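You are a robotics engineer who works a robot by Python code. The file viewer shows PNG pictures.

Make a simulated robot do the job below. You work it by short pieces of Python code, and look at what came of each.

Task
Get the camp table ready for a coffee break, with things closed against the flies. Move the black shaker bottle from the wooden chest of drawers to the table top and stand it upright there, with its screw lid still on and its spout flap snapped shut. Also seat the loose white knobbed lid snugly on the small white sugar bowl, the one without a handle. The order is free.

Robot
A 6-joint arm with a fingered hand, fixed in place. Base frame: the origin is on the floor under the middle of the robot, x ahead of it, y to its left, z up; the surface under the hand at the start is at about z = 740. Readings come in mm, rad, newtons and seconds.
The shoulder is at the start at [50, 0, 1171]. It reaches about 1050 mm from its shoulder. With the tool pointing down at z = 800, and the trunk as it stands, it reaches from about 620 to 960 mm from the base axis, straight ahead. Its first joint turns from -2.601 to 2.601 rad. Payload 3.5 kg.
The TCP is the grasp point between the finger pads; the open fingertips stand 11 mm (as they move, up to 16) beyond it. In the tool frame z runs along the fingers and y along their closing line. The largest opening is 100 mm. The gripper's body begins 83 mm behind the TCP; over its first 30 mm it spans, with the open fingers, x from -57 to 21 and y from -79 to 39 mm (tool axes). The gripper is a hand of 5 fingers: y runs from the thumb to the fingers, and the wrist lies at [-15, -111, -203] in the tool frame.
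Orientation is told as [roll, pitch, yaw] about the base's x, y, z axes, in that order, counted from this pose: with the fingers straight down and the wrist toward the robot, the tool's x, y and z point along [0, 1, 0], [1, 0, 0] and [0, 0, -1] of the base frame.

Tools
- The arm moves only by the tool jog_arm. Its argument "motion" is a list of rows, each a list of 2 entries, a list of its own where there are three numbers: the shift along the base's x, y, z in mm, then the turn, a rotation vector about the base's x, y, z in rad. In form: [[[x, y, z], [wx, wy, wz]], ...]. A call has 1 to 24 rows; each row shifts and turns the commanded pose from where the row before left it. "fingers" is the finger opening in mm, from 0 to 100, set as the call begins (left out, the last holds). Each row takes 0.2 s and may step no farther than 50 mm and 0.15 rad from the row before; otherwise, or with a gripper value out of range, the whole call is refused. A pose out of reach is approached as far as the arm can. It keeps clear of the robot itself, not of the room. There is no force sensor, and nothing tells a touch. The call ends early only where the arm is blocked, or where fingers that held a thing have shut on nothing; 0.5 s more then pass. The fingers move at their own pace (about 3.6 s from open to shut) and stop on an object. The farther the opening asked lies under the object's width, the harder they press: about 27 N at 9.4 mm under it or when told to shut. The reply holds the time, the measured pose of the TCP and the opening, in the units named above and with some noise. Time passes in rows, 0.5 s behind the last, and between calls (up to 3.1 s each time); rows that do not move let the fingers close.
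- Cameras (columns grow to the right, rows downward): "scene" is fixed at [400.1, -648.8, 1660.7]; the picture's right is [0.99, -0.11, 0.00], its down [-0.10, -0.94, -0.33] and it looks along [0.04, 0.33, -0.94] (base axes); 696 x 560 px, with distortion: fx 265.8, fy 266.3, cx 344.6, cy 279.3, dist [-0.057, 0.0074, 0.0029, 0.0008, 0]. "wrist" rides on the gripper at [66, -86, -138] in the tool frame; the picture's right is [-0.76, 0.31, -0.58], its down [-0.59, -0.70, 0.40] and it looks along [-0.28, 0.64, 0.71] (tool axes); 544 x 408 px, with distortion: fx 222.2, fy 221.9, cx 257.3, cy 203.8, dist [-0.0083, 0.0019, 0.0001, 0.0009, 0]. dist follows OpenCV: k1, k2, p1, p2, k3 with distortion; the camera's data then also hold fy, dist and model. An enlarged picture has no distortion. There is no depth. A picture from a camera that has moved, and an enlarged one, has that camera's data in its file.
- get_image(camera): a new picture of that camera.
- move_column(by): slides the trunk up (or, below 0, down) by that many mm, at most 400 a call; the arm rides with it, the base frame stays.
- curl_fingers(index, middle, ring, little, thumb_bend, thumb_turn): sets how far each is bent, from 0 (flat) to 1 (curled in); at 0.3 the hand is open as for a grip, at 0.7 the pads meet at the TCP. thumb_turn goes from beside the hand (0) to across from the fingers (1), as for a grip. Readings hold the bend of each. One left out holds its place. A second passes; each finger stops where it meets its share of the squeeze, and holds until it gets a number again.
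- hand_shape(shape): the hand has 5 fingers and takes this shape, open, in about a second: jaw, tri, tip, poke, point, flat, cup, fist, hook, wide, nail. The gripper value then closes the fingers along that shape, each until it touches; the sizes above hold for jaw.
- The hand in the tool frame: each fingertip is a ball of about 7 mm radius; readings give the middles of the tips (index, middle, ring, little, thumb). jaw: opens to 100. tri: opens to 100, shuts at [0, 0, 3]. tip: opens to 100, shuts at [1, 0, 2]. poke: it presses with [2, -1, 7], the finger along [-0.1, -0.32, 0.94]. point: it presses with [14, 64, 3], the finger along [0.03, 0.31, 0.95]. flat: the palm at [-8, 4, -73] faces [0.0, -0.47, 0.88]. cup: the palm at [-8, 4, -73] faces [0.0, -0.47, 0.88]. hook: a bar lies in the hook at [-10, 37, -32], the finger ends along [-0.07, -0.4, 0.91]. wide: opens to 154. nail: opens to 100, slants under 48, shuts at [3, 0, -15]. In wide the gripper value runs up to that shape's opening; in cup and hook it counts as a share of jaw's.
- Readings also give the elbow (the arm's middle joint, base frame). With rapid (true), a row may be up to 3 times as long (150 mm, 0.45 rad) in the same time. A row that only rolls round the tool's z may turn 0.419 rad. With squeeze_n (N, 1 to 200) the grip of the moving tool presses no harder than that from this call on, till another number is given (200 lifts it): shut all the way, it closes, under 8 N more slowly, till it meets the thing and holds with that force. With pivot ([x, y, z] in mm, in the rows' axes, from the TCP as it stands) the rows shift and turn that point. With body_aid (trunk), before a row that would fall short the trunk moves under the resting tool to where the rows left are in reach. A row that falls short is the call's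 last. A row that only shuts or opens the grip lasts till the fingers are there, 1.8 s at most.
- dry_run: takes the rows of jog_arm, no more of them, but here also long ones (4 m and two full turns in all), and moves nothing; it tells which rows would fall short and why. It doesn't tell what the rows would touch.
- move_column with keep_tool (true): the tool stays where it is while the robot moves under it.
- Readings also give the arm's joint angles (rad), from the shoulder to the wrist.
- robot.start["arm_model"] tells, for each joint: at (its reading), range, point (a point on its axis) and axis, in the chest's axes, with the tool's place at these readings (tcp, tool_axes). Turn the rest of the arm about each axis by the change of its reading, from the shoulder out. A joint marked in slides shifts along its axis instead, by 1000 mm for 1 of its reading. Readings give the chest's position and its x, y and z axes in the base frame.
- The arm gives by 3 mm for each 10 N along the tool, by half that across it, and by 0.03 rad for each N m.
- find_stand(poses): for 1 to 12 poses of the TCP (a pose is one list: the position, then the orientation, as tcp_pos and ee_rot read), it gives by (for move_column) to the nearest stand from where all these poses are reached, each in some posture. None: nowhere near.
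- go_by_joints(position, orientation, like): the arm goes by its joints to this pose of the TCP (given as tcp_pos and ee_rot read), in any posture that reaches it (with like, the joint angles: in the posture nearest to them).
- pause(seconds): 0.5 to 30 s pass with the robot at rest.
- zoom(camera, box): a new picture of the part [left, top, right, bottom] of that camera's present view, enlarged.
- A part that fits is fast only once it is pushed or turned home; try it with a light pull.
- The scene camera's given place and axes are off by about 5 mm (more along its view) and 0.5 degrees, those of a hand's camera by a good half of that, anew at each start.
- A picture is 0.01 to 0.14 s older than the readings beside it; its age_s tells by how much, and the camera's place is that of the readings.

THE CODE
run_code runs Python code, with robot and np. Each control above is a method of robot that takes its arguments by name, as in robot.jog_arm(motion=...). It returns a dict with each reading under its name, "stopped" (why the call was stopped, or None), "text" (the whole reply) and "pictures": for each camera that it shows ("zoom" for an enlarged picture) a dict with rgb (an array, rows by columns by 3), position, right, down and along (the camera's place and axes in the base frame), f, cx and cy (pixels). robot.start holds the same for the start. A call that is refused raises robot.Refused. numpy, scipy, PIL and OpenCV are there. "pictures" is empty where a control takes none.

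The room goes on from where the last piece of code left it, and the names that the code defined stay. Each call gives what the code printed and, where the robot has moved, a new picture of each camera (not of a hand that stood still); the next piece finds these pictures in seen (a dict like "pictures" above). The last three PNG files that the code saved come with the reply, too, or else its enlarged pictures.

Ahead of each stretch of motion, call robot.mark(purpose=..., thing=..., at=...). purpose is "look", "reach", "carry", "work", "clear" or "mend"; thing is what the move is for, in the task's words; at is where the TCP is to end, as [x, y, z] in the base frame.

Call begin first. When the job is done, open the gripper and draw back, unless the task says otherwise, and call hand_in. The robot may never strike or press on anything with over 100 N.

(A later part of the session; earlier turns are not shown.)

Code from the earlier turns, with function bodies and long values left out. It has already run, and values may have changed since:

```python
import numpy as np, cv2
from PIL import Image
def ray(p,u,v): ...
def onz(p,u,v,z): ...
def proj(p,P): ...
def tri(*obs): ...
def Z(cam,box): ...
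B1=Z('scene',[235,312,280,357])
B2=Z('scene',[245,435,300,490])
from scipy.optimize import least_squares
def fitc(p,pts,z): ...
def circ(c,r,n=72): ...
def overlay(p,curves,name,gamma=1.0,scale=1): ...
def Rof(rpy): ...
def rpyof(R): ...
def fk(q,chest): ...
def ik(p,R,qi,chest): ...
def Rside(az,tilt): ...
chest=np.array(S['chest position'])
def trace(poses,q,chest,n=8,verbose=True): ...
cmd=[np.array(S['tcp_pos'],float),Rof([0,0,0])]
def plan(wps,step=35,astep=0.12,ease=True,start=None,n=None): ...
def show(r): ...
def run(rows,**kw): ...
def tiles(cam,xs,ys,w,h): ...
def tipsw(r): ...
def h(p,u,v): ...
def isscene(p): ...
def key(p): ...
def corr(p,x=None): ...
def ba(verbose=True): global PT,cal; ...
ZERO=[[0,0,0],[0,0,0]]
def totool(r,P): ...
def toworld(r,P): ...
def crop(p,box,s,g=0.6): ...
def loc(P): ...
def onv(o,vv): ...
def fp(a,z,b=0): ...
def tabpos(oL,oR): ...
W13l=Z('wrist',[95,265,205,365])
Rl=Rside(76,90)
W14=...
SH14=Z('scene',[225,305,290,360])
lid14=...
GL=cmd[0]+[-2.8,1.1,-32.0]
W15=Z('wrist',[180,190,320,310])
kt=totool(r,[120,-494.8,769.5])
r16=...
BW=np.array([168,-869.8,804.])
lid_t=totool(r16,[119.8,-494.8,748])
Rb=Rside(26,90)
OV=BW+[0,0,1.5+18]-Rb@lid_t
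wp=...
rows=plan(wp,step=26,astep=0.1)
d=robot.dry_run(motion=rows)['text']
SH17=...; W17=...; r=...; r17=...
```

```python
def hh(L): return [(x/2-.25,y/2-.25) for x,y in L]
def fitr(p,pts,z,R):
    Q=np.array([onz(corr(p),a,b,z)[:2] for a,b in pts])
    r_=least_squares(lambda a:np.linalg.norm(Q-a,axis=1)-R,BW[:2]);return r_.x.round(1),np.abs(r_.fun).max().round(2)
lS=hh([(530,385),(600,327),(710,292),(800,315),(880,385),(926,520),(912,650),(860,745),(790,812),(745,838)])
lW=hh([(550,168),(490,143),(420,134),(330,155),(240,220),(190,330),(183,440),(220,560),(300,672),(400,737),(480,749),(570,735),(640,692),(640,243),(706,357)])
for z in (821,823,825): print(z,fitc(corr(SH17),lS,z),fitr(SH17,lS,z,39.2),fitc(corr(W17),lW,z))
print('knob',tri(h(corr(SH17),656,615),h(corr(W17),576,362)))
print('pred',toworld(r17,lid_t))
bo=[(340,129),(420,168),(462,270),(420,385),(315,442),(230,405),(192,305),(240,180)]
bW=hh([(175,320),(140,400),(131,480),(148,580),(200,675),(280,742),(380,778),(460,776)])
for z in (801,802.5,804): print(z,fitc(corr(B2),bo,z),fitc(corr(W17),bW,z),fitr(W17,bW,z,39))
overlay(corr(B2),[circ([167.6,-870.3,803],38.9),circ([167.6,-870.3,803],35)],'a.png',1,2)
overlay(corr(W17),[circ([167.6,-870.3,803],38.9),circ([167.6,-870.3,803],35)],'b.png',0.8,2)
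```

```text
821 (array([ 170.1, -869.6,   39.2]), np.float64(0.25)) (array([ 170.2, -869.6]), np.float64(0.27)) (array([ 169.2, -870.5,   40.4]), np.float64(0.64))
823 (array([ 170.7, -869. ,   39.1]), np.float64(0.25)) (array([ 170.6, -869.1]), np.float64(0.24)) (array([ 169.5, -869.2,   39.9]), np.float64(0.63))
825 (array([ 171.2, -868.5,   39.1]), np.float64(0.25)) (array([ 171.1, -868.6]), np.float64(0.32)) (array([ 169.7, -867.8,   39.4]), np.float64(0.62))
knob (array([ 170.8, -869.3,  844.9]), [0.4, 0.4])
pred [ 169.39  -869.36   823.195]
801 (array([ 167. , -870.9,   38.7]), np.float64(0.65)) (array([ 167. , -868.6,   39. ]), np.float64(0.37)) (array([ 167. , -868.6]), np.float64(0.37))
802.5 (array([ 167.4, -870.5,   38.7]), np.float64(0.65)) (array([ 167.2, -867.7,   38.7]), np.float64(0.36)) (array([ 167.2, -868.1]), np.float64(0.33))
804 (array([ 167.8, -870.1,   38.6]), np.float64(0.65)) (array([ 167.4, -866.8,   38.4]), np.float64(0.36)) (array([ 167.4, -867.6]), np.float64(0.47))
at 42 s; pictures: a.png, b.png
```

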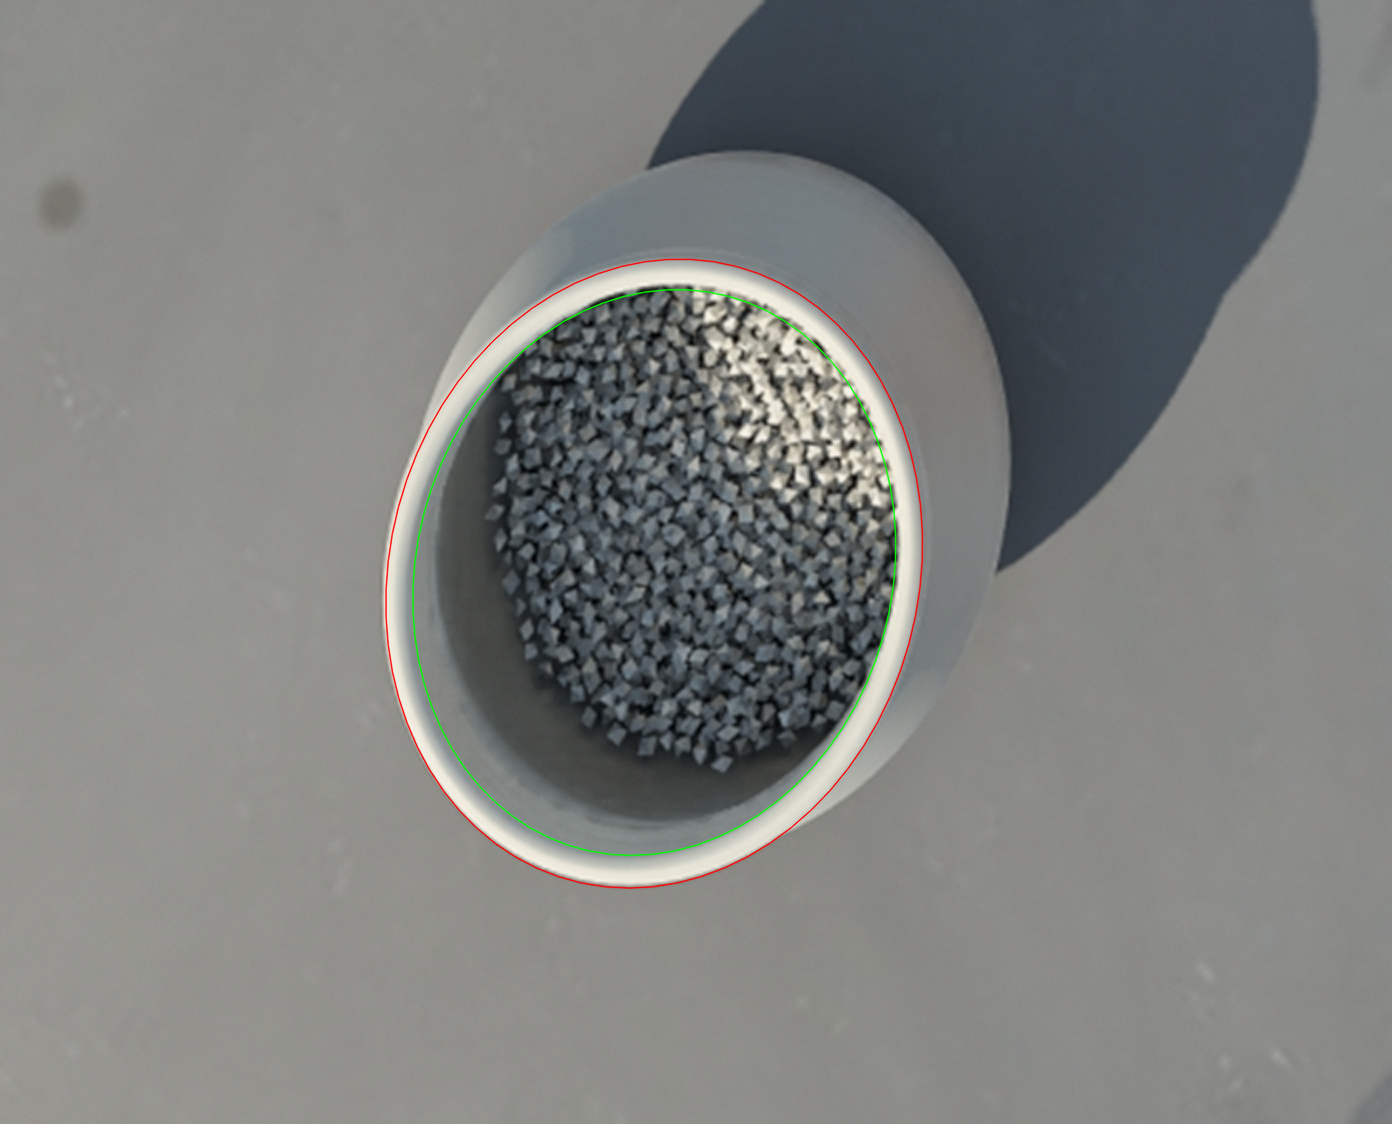

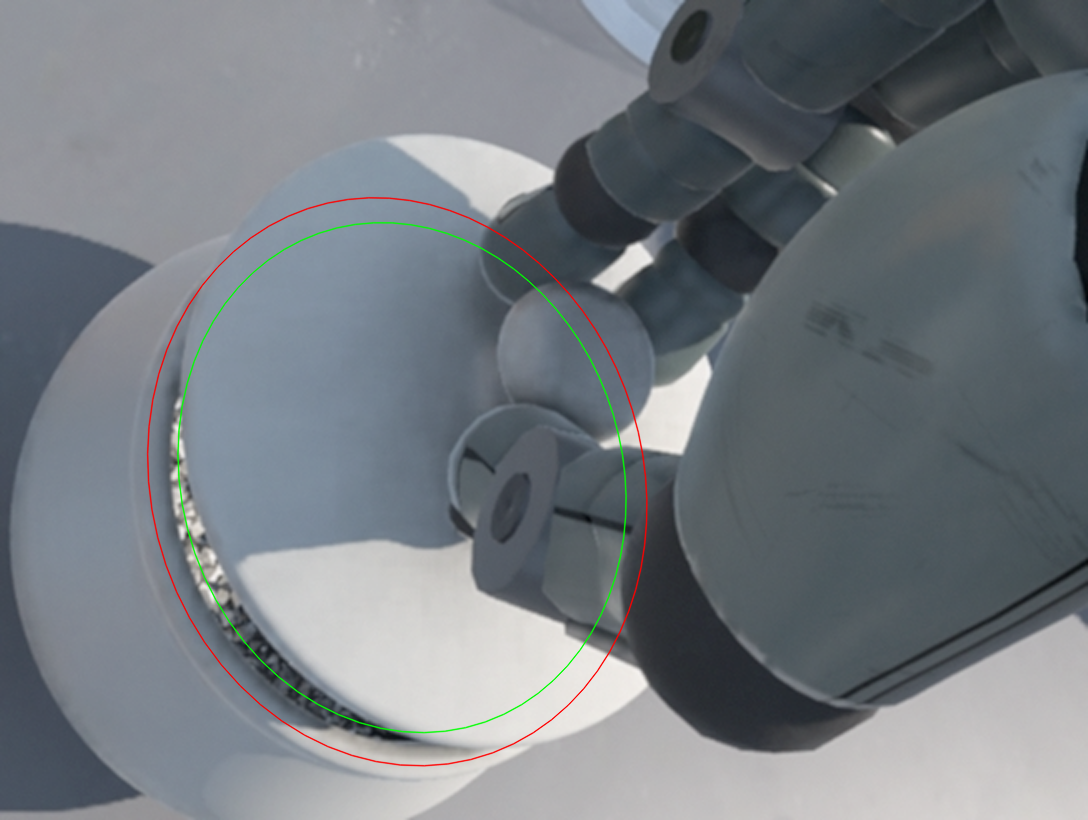

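```python
r=run([[[-1.6,-0.5,-3.5],[0.0005,-0.001,0]],[[-1.2,-0.4,-3.5],[0,0,0]],[[0,0,-2],[0,0,0]]]);r18=r
W18=Z('wrist',[180,190,320,310]);SH18=Z('scene',[238,432,302,496])
zl=toworld(r,lid_t)[2];print(toworld(r,lid_t))
overlay(corr(W18),[circ([167.6,-870.3,803],38.9)],'a.png',1,2);overlay(corr(SH18),[circ([167.6,-870.3,zl],39.15),circ([167.6,-870.3,zl+21.7],10)],'b.png',1,2)
```

```text
stopped None t 43.4 tcp [163.8, -869.2, 838.5] err [-0.9 -0.5  0.4] rot err [-0.002 -0.002 -0.003] open 13.2
 q [1.503, 1.407, 0.0, 0.305, 0.318, -0.819, -0.531] chest [-0.6, -2.8, 1171.1] bend [0.65, 0.66, 1.0, 1.0, 0.65, 1.0]
 tips [[9.1, 13.2, 2.6], [-9.7, 12.3, 2.7], [-22.6, -20.1, -54.3], [-31.6, -17.1, -62.6], [-0.1, -13.7, 1.7]]
[ 164.411 -871.25   814.895]
at 43 s; pictures: scene, wrist, a.png, b.png
```

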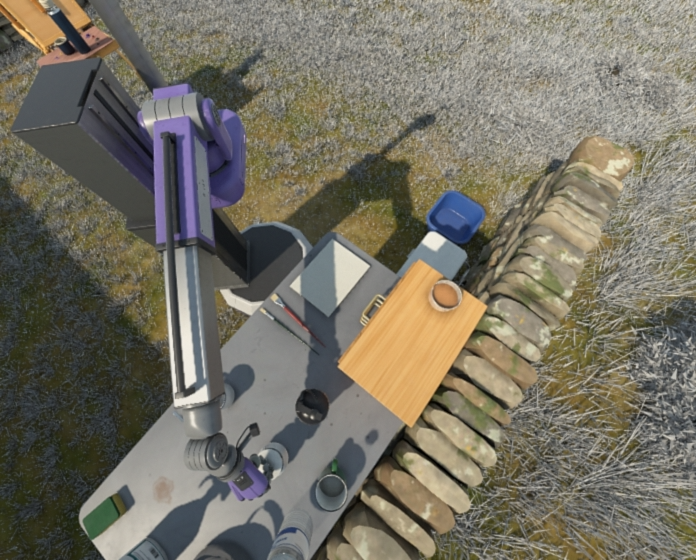

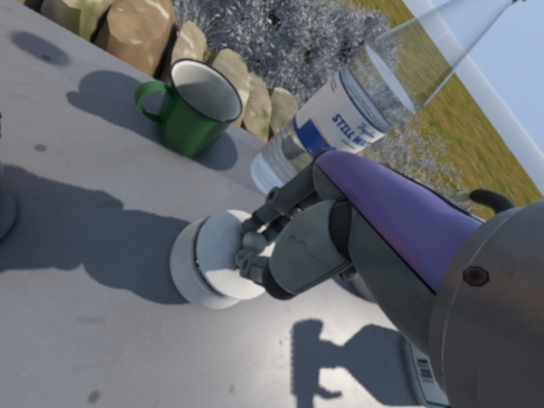

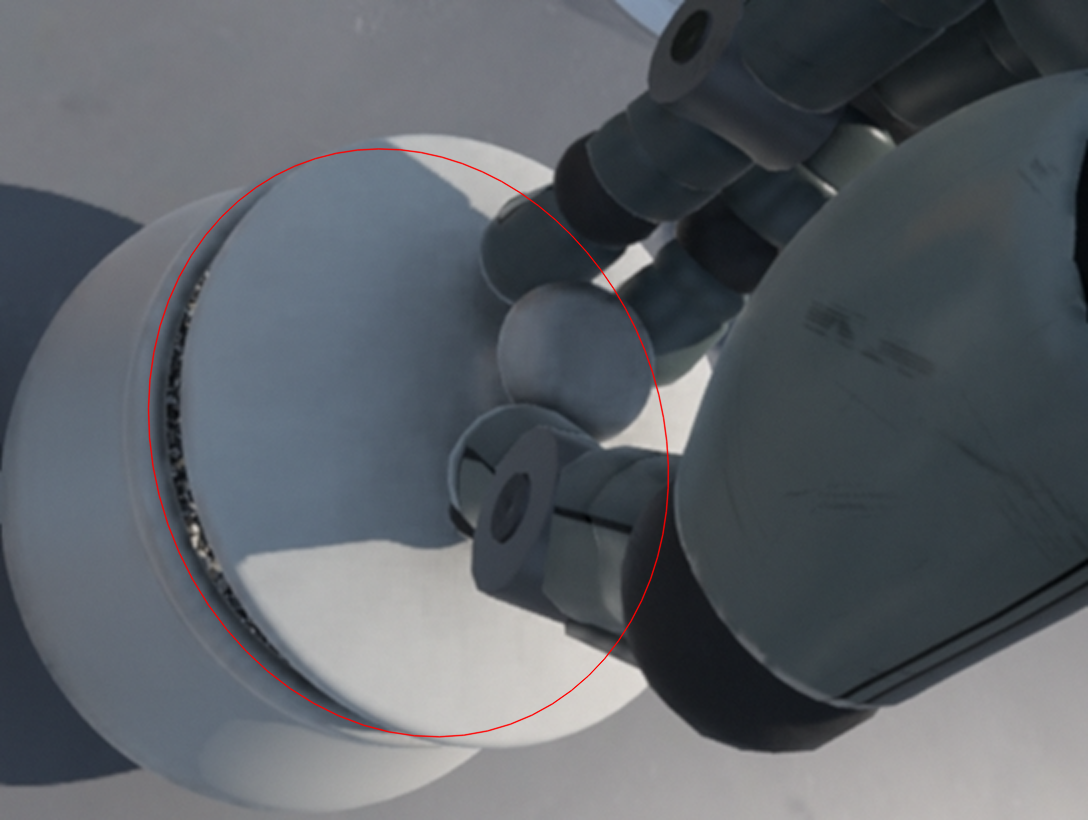

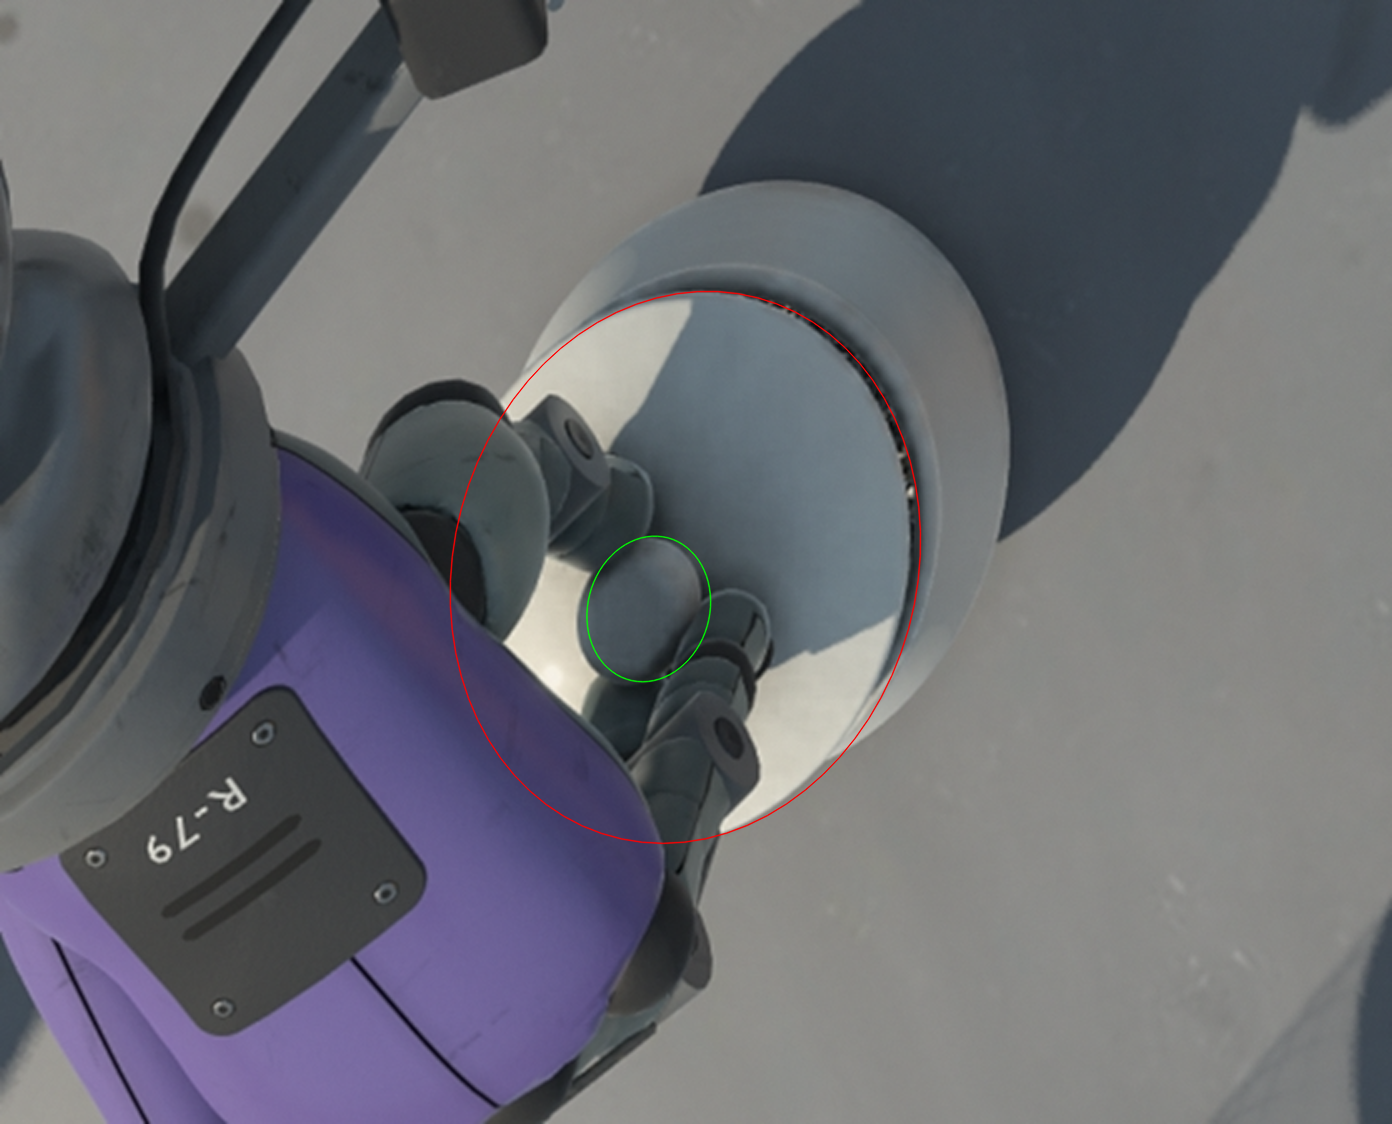

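```python
robot.mark(purpose='work',thing='white knobbed lid',at=[165.3,-868.8,826])
r=run([[[0.8,0.2,-1.5],[0,0,0]],[[0,0,-2.5],[0,0,0]],[[0,0,-2.5],[0,0,0]],[[0,0,-2],[0,0,0]],[[0,0,-1.5],[0,0,0]]]);r19=r
W19=Z('wrist',[180,190,320,310]);SH19=Z('scene',[238,432,302,496])
zl=toworld(r,lid_t)[2];print(toworld(r,lid_t))
overlay(corr(W19),[],'a.png',1,2);overlay(corr(SH19),[circ([167.6,-870.3,zl],39.15),circ([167.6,-870.3,zl+21.7],10)],'b.png',1,2)
```

```text
stopped None t 44.8 tcp [166.2, -868.7, 829.9] err [ 0.7 -0.2  1.8] rot err [-0.002 -0.002 -0.003] open 12.9
 q [1.503, 1.395, 0.0, 0.307, 0.321, -0.806, -0.534] chest [-0.6, -2.6, 1171.2] bend [0.66, 0.66, 1.0, 1.0, 0.65, 1.0]
 tips [[9.0, 12.5, 3.0], [-9.7, 12.3, 2.7], [-22.6, -20.1, -54.3], [-31.6, -17.1, -62.6], [0.2, -14.5, 3.0]]
[ 166.811 -870.75   806.295]
at 45 s; pictures: scene, wrist, a.png, b.png
```

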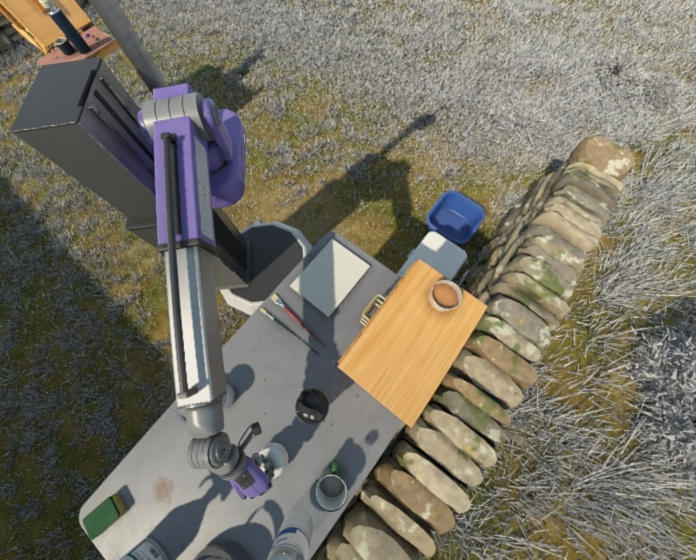

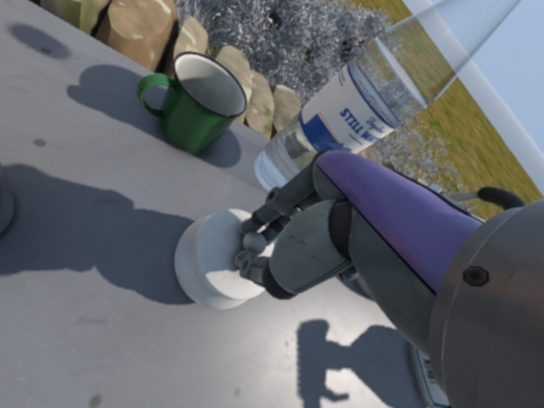

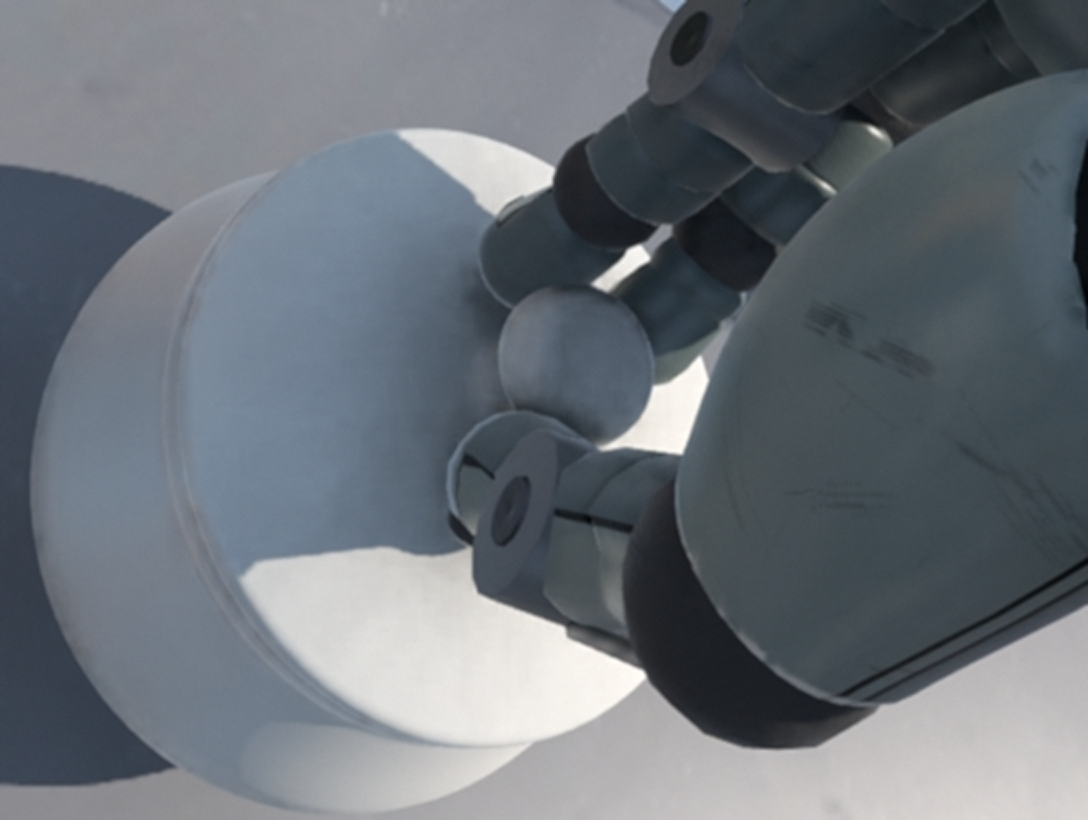

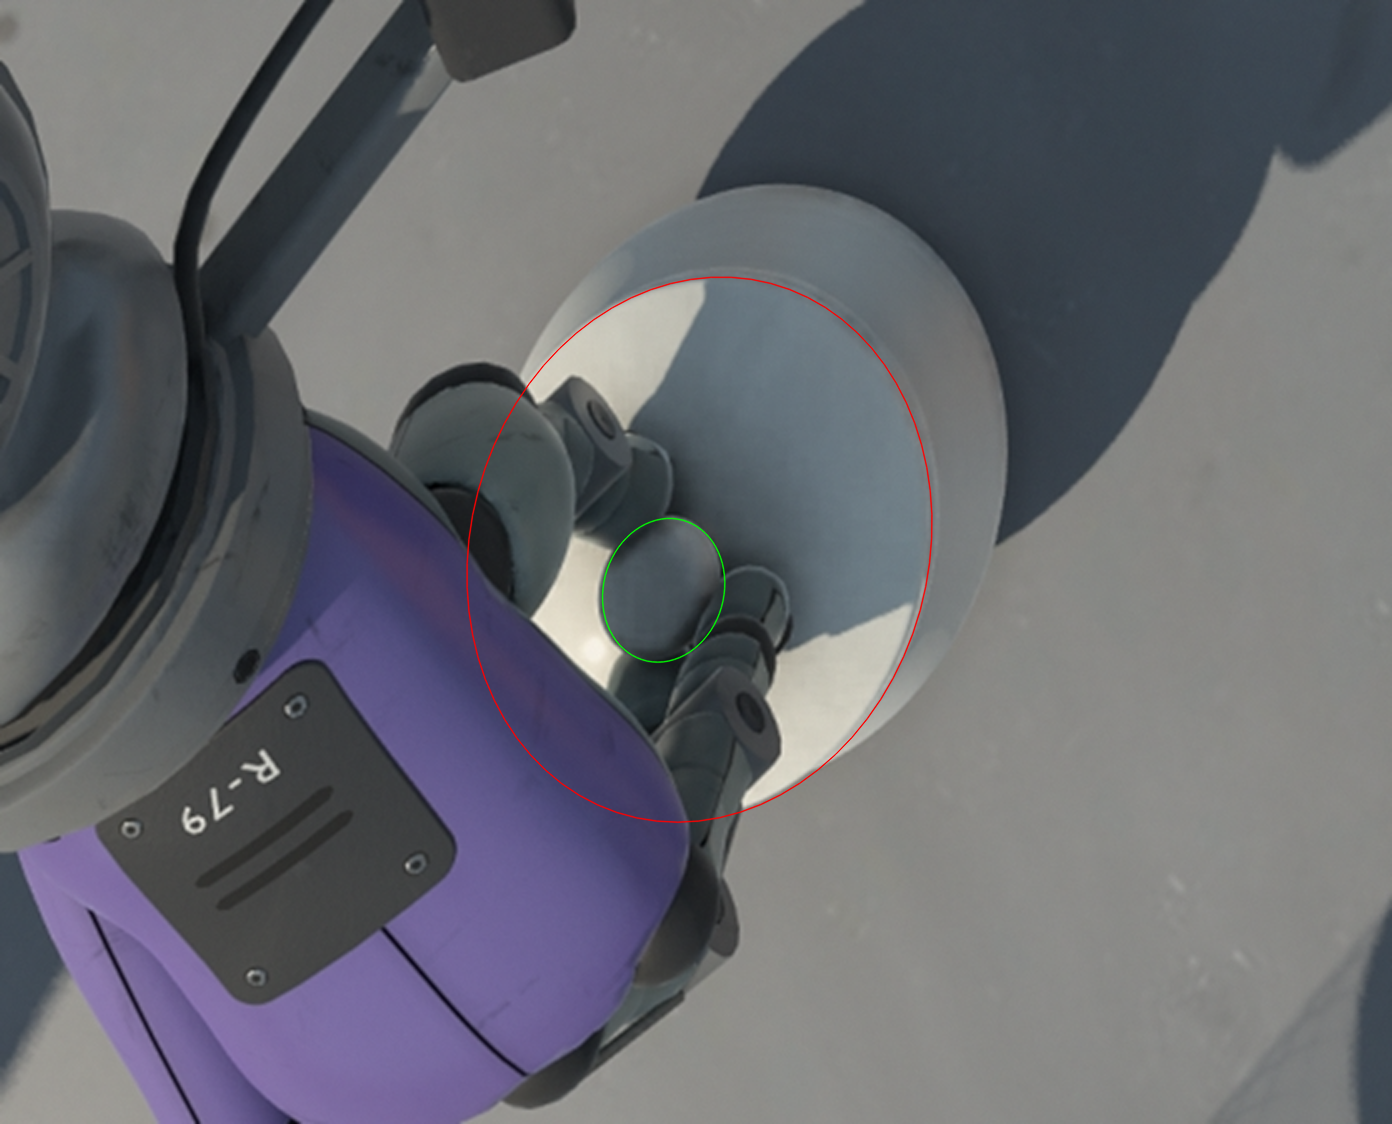

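```python
r=run([[[0,0,-2],[0,0,0]]]*3+[ZERO]);r20=r
W20=Z('wrist',[180,190,320,310]);SH20=Z('scene',[238,432,302,496])
print(toworld(r,lid_t))
overlay(corr(W20),[],'a.png',1,2);overlay(corr(SH20),[circ([167.6,-870.3,zl],39.15),circ([167.6,-870.3,zl+21.7],10)],'b.png',1,2)
```

```text
stopped None t 45.8 tcp [164.7, -869.0, 828.1] err [-0.8 -0.5  6. ] rot err [-0.005 -0.002 -0.003] open 12.9
 q [1.501, 1.391, 0.0, 0.309, 0.321, -0.803, -0.536] chest [-0.9, 0.4, 1170.5] bend [0.66, 0.67, 1.0, 1.0, 0.65, 1.0]
 tips [[9.0, 12.5, 3.0], [-9.0, 11.7, 3.2], [-22.6, -20.1, -54.3], [-31.6, -17.1, -62.6], [0.2, -14.5, 3.0]]
[ 165.31  -871.102  804.5  ]
at 46 s; pictures: scene, wrist, a.png, b.png
```

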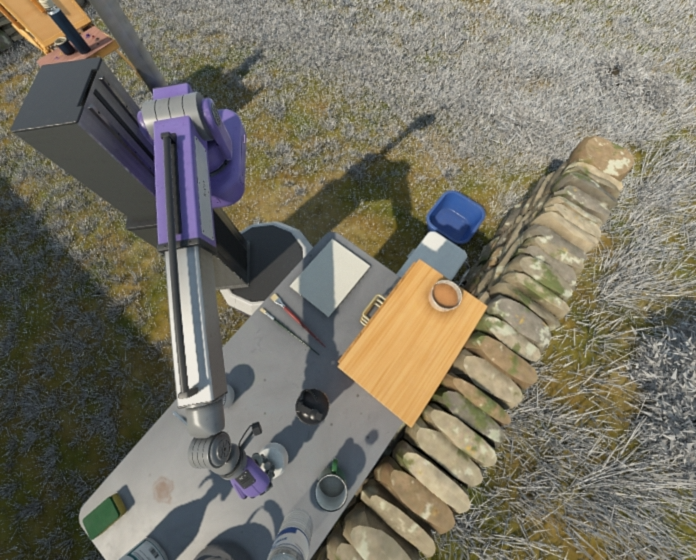

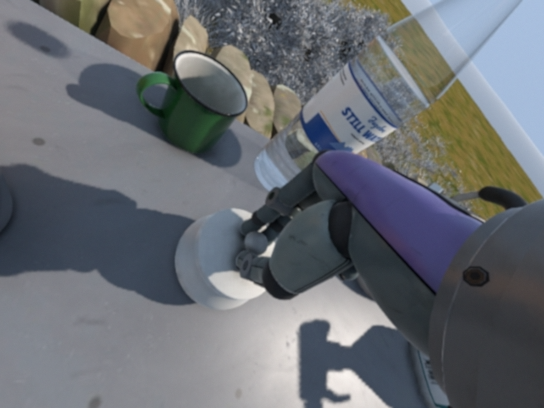

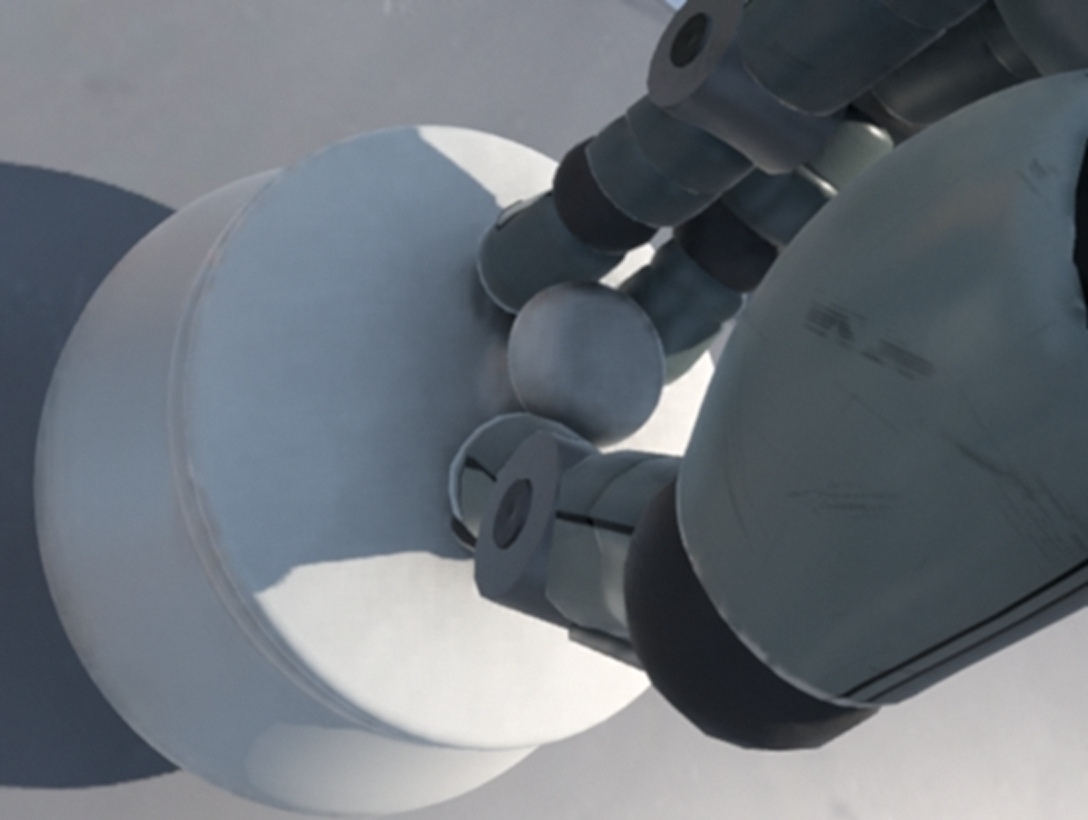

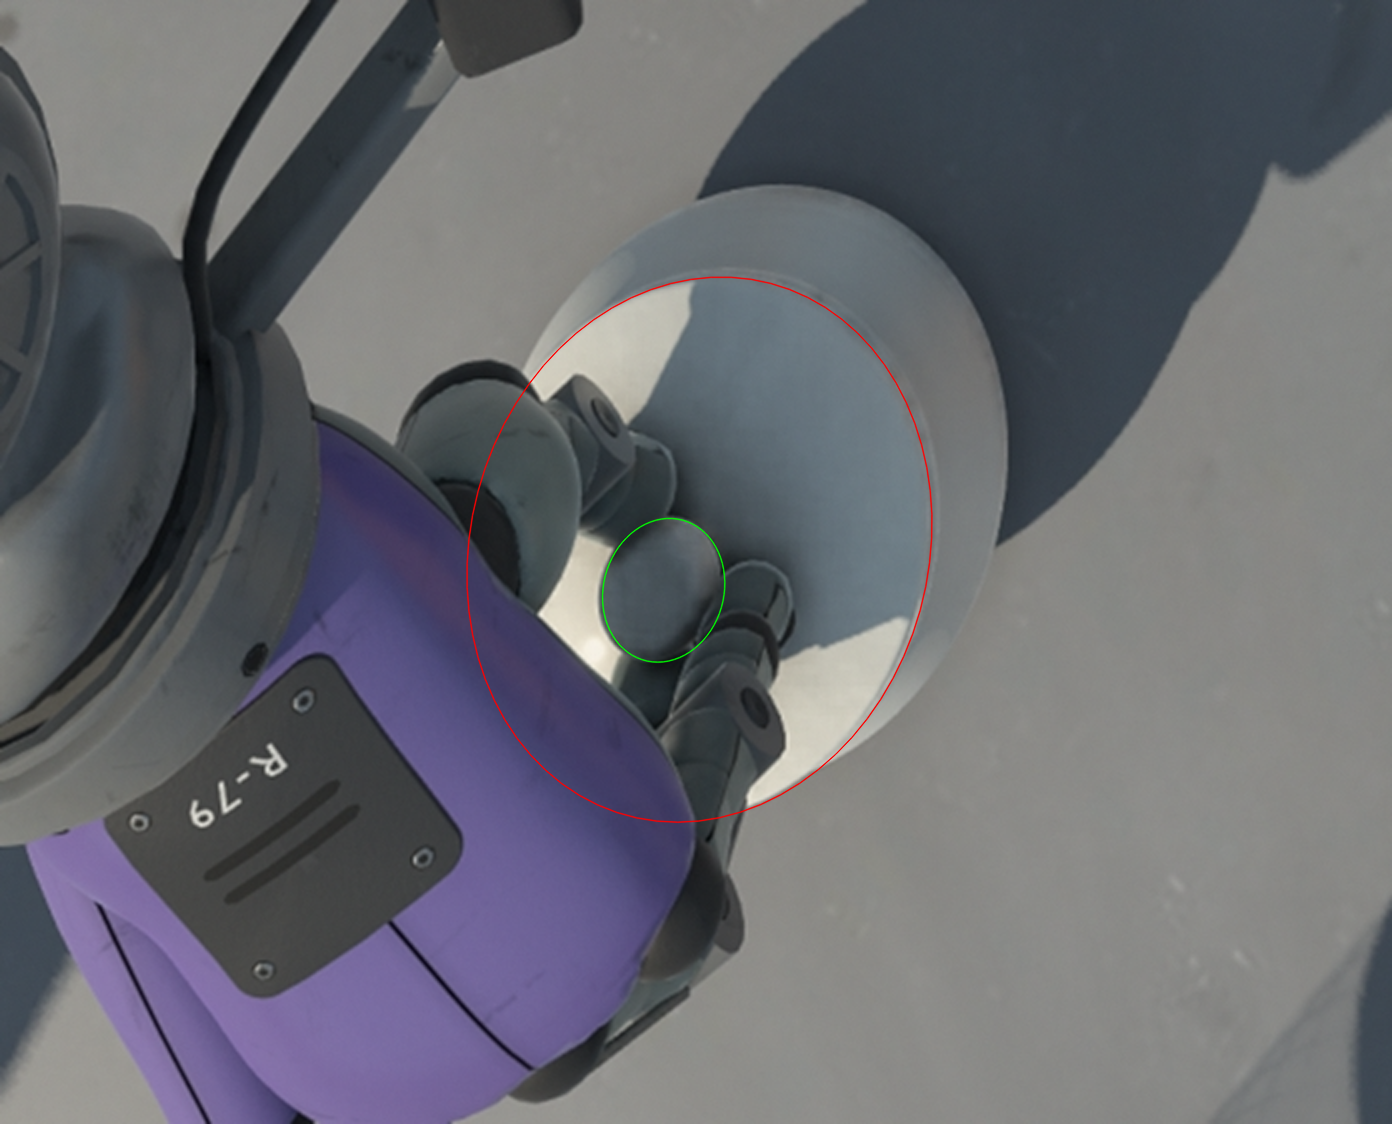

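```python
W20s=Z('wrist',[185,215,265,305])
r=run([[[0,0,-2.2],[0,0,0]]]*2+[ZERO]);r21=r
W21=Z('wrist',[180,190,320,310]);SH21=Z('scene',[238,432,302,496]);W21s=Z('wrist',[185,215,265,305])
def stretch(p,lo,hi,s=2):
    im=np.clip((p['rgb'].astype(float)-lo)/(hi-lo),0,1)*255
    return cv2.resize(im.astype(np.uint8),None,fx=s,fy=s,interpolation=cv2.INTER_CUBIC)
Image.fromarray(stretch(W20s,50,170)).save('a.png');Image.fromarray(stretch(W21s,50,170)).save('b.png')
overlay(corr(SH21),[circ([167.6,-870.3,zl],39.15),circ([167.6,-870.3,zl+21.7],10)],'c.png',1,2)
```

```text
stopped None t 46.5 tcp [164.7, -868.6, 827.8] err [-0.8 -0.1 10.1] rot err [-0.006 -0.002 -0.004] open 13.5
 q [1.501, 1.389, 0.0, 0.309, 0.321, -0.798, -0.536] chest [-1.1, 0.9, 1170.5] bend [0.66, 0.67, 1.0, 1.0, 0.65, 1.0]
 tips [[9.0, 12.5, 3.0], [-9.0, 11.7, 3.2], [-22.6, -20.1, -54.3], [-31.6, -17.1, -62.6], [0.2, -14.5, 3.0]]
at 47 s; pictures: scene, wrist, a.png, b.png, c.png
```

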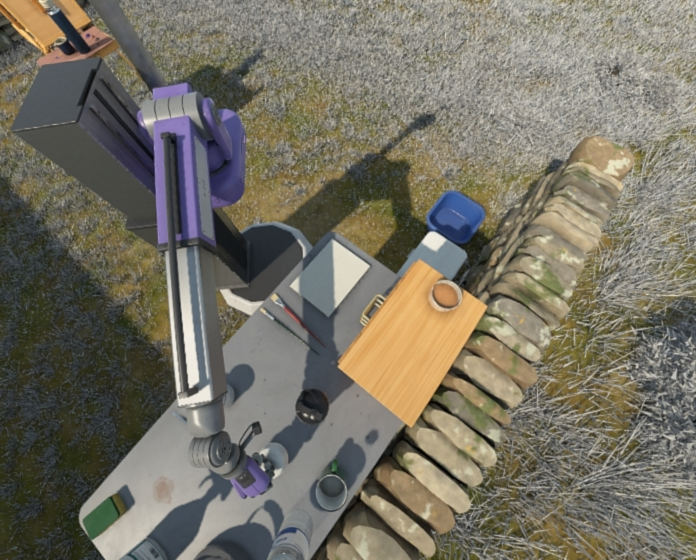

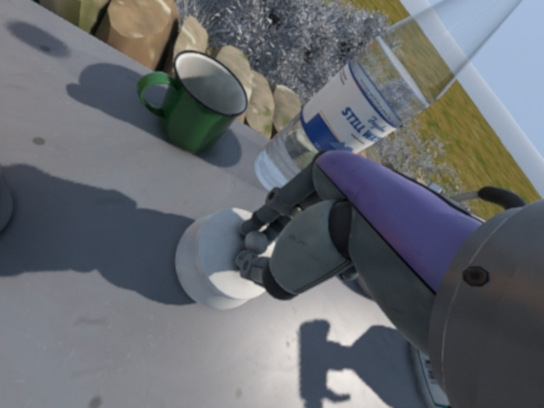

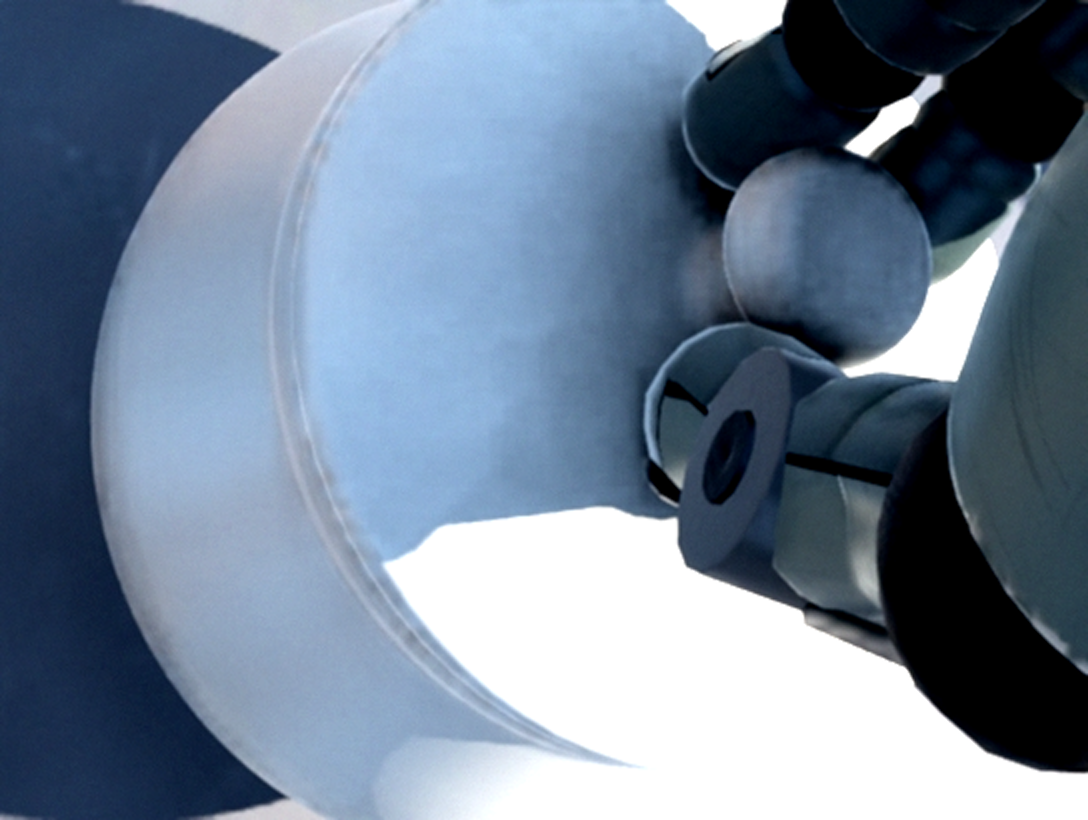

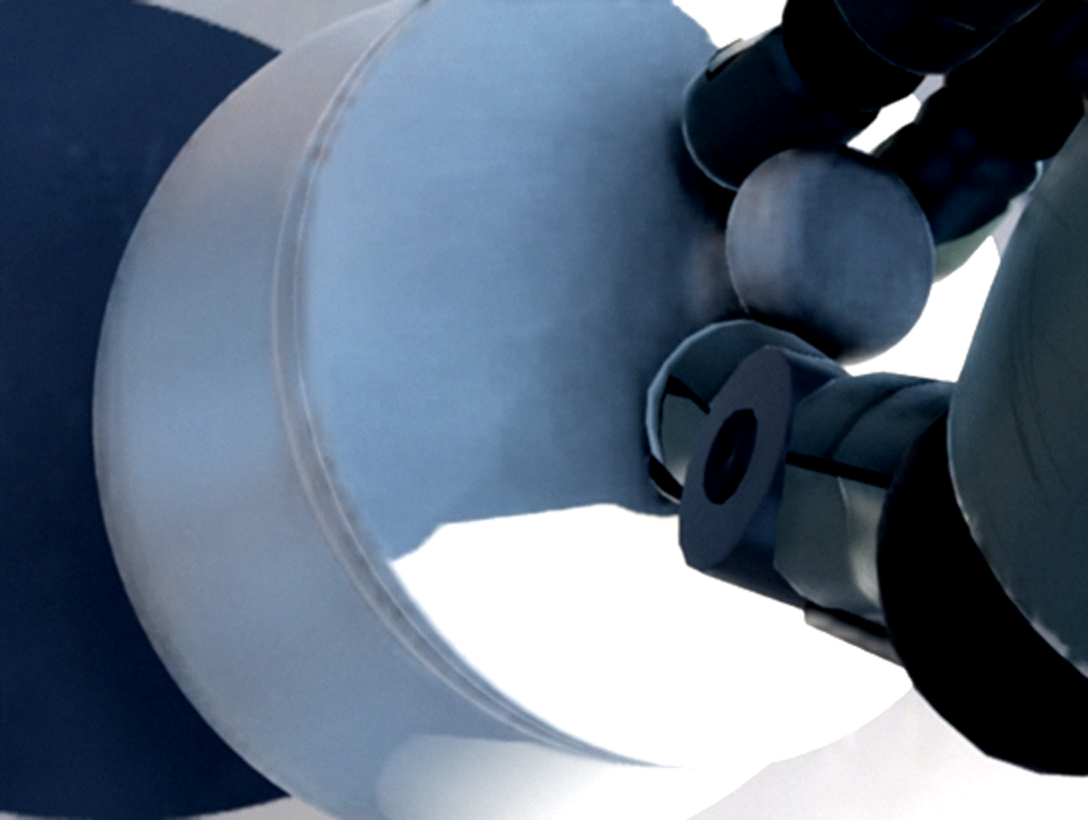

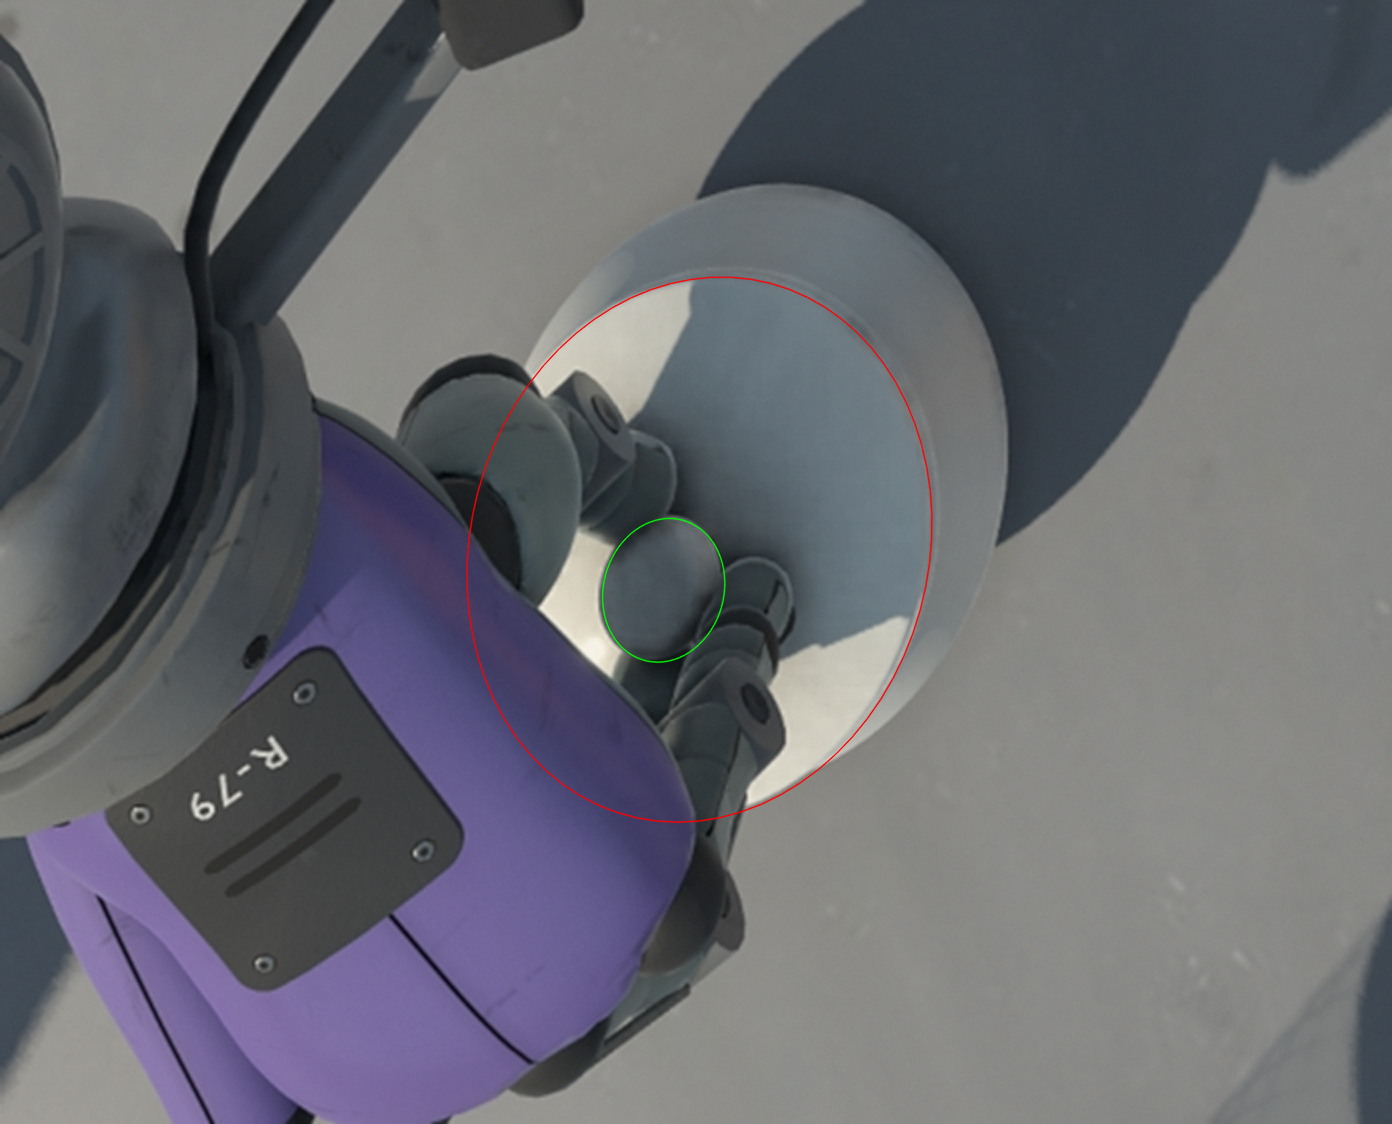

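```python
robot.mark(purpose='work',thing='white knobbed lid',at=[165.5,-868.5,831.5])
r=run([[[0,0,dz],[0,0,0]] for dz in (5,4.5,2.5,1.5)]);r22=r
W22=Z('wrist',[180,190,320,310]);SH22=Z('scene',[238,432,302,496]);W22s=Z('wrist',[185,215,265,305])
Image.fromarray(stretch(W22s,50,170)).save('b.png')
overlay(corr(SH22),[circ([167.6,-870.3,zl],39.15),circ([167.6,-870.3,zl+21.7],10)],'c.png',1,2)
```

```text
stopped None t 47.6 tcp [166.2, -868.0, 831.4] err [0.7 0.5 0.2] rot err [-0.003 -0.001 -0.003] open 12.7
 q [1.503, 1.398, 0.0, 0.307, 0.319, -0.81, -0.534] chest [-1.6, -1.9, 1170.4] bend [0.65, 0.66, 1.0, 1.0, 0.65, 1.0]
 tips [[8.6, 13.3, 3.4], [-9.7, 12.7, 3.0], [-22.6, -20.1, -54.3], [-31.6, -17.1, -62.6], [0.2, -14.5, 3.0]]
at 48 s; pictures: scene, wrist, b.png, c.png
```

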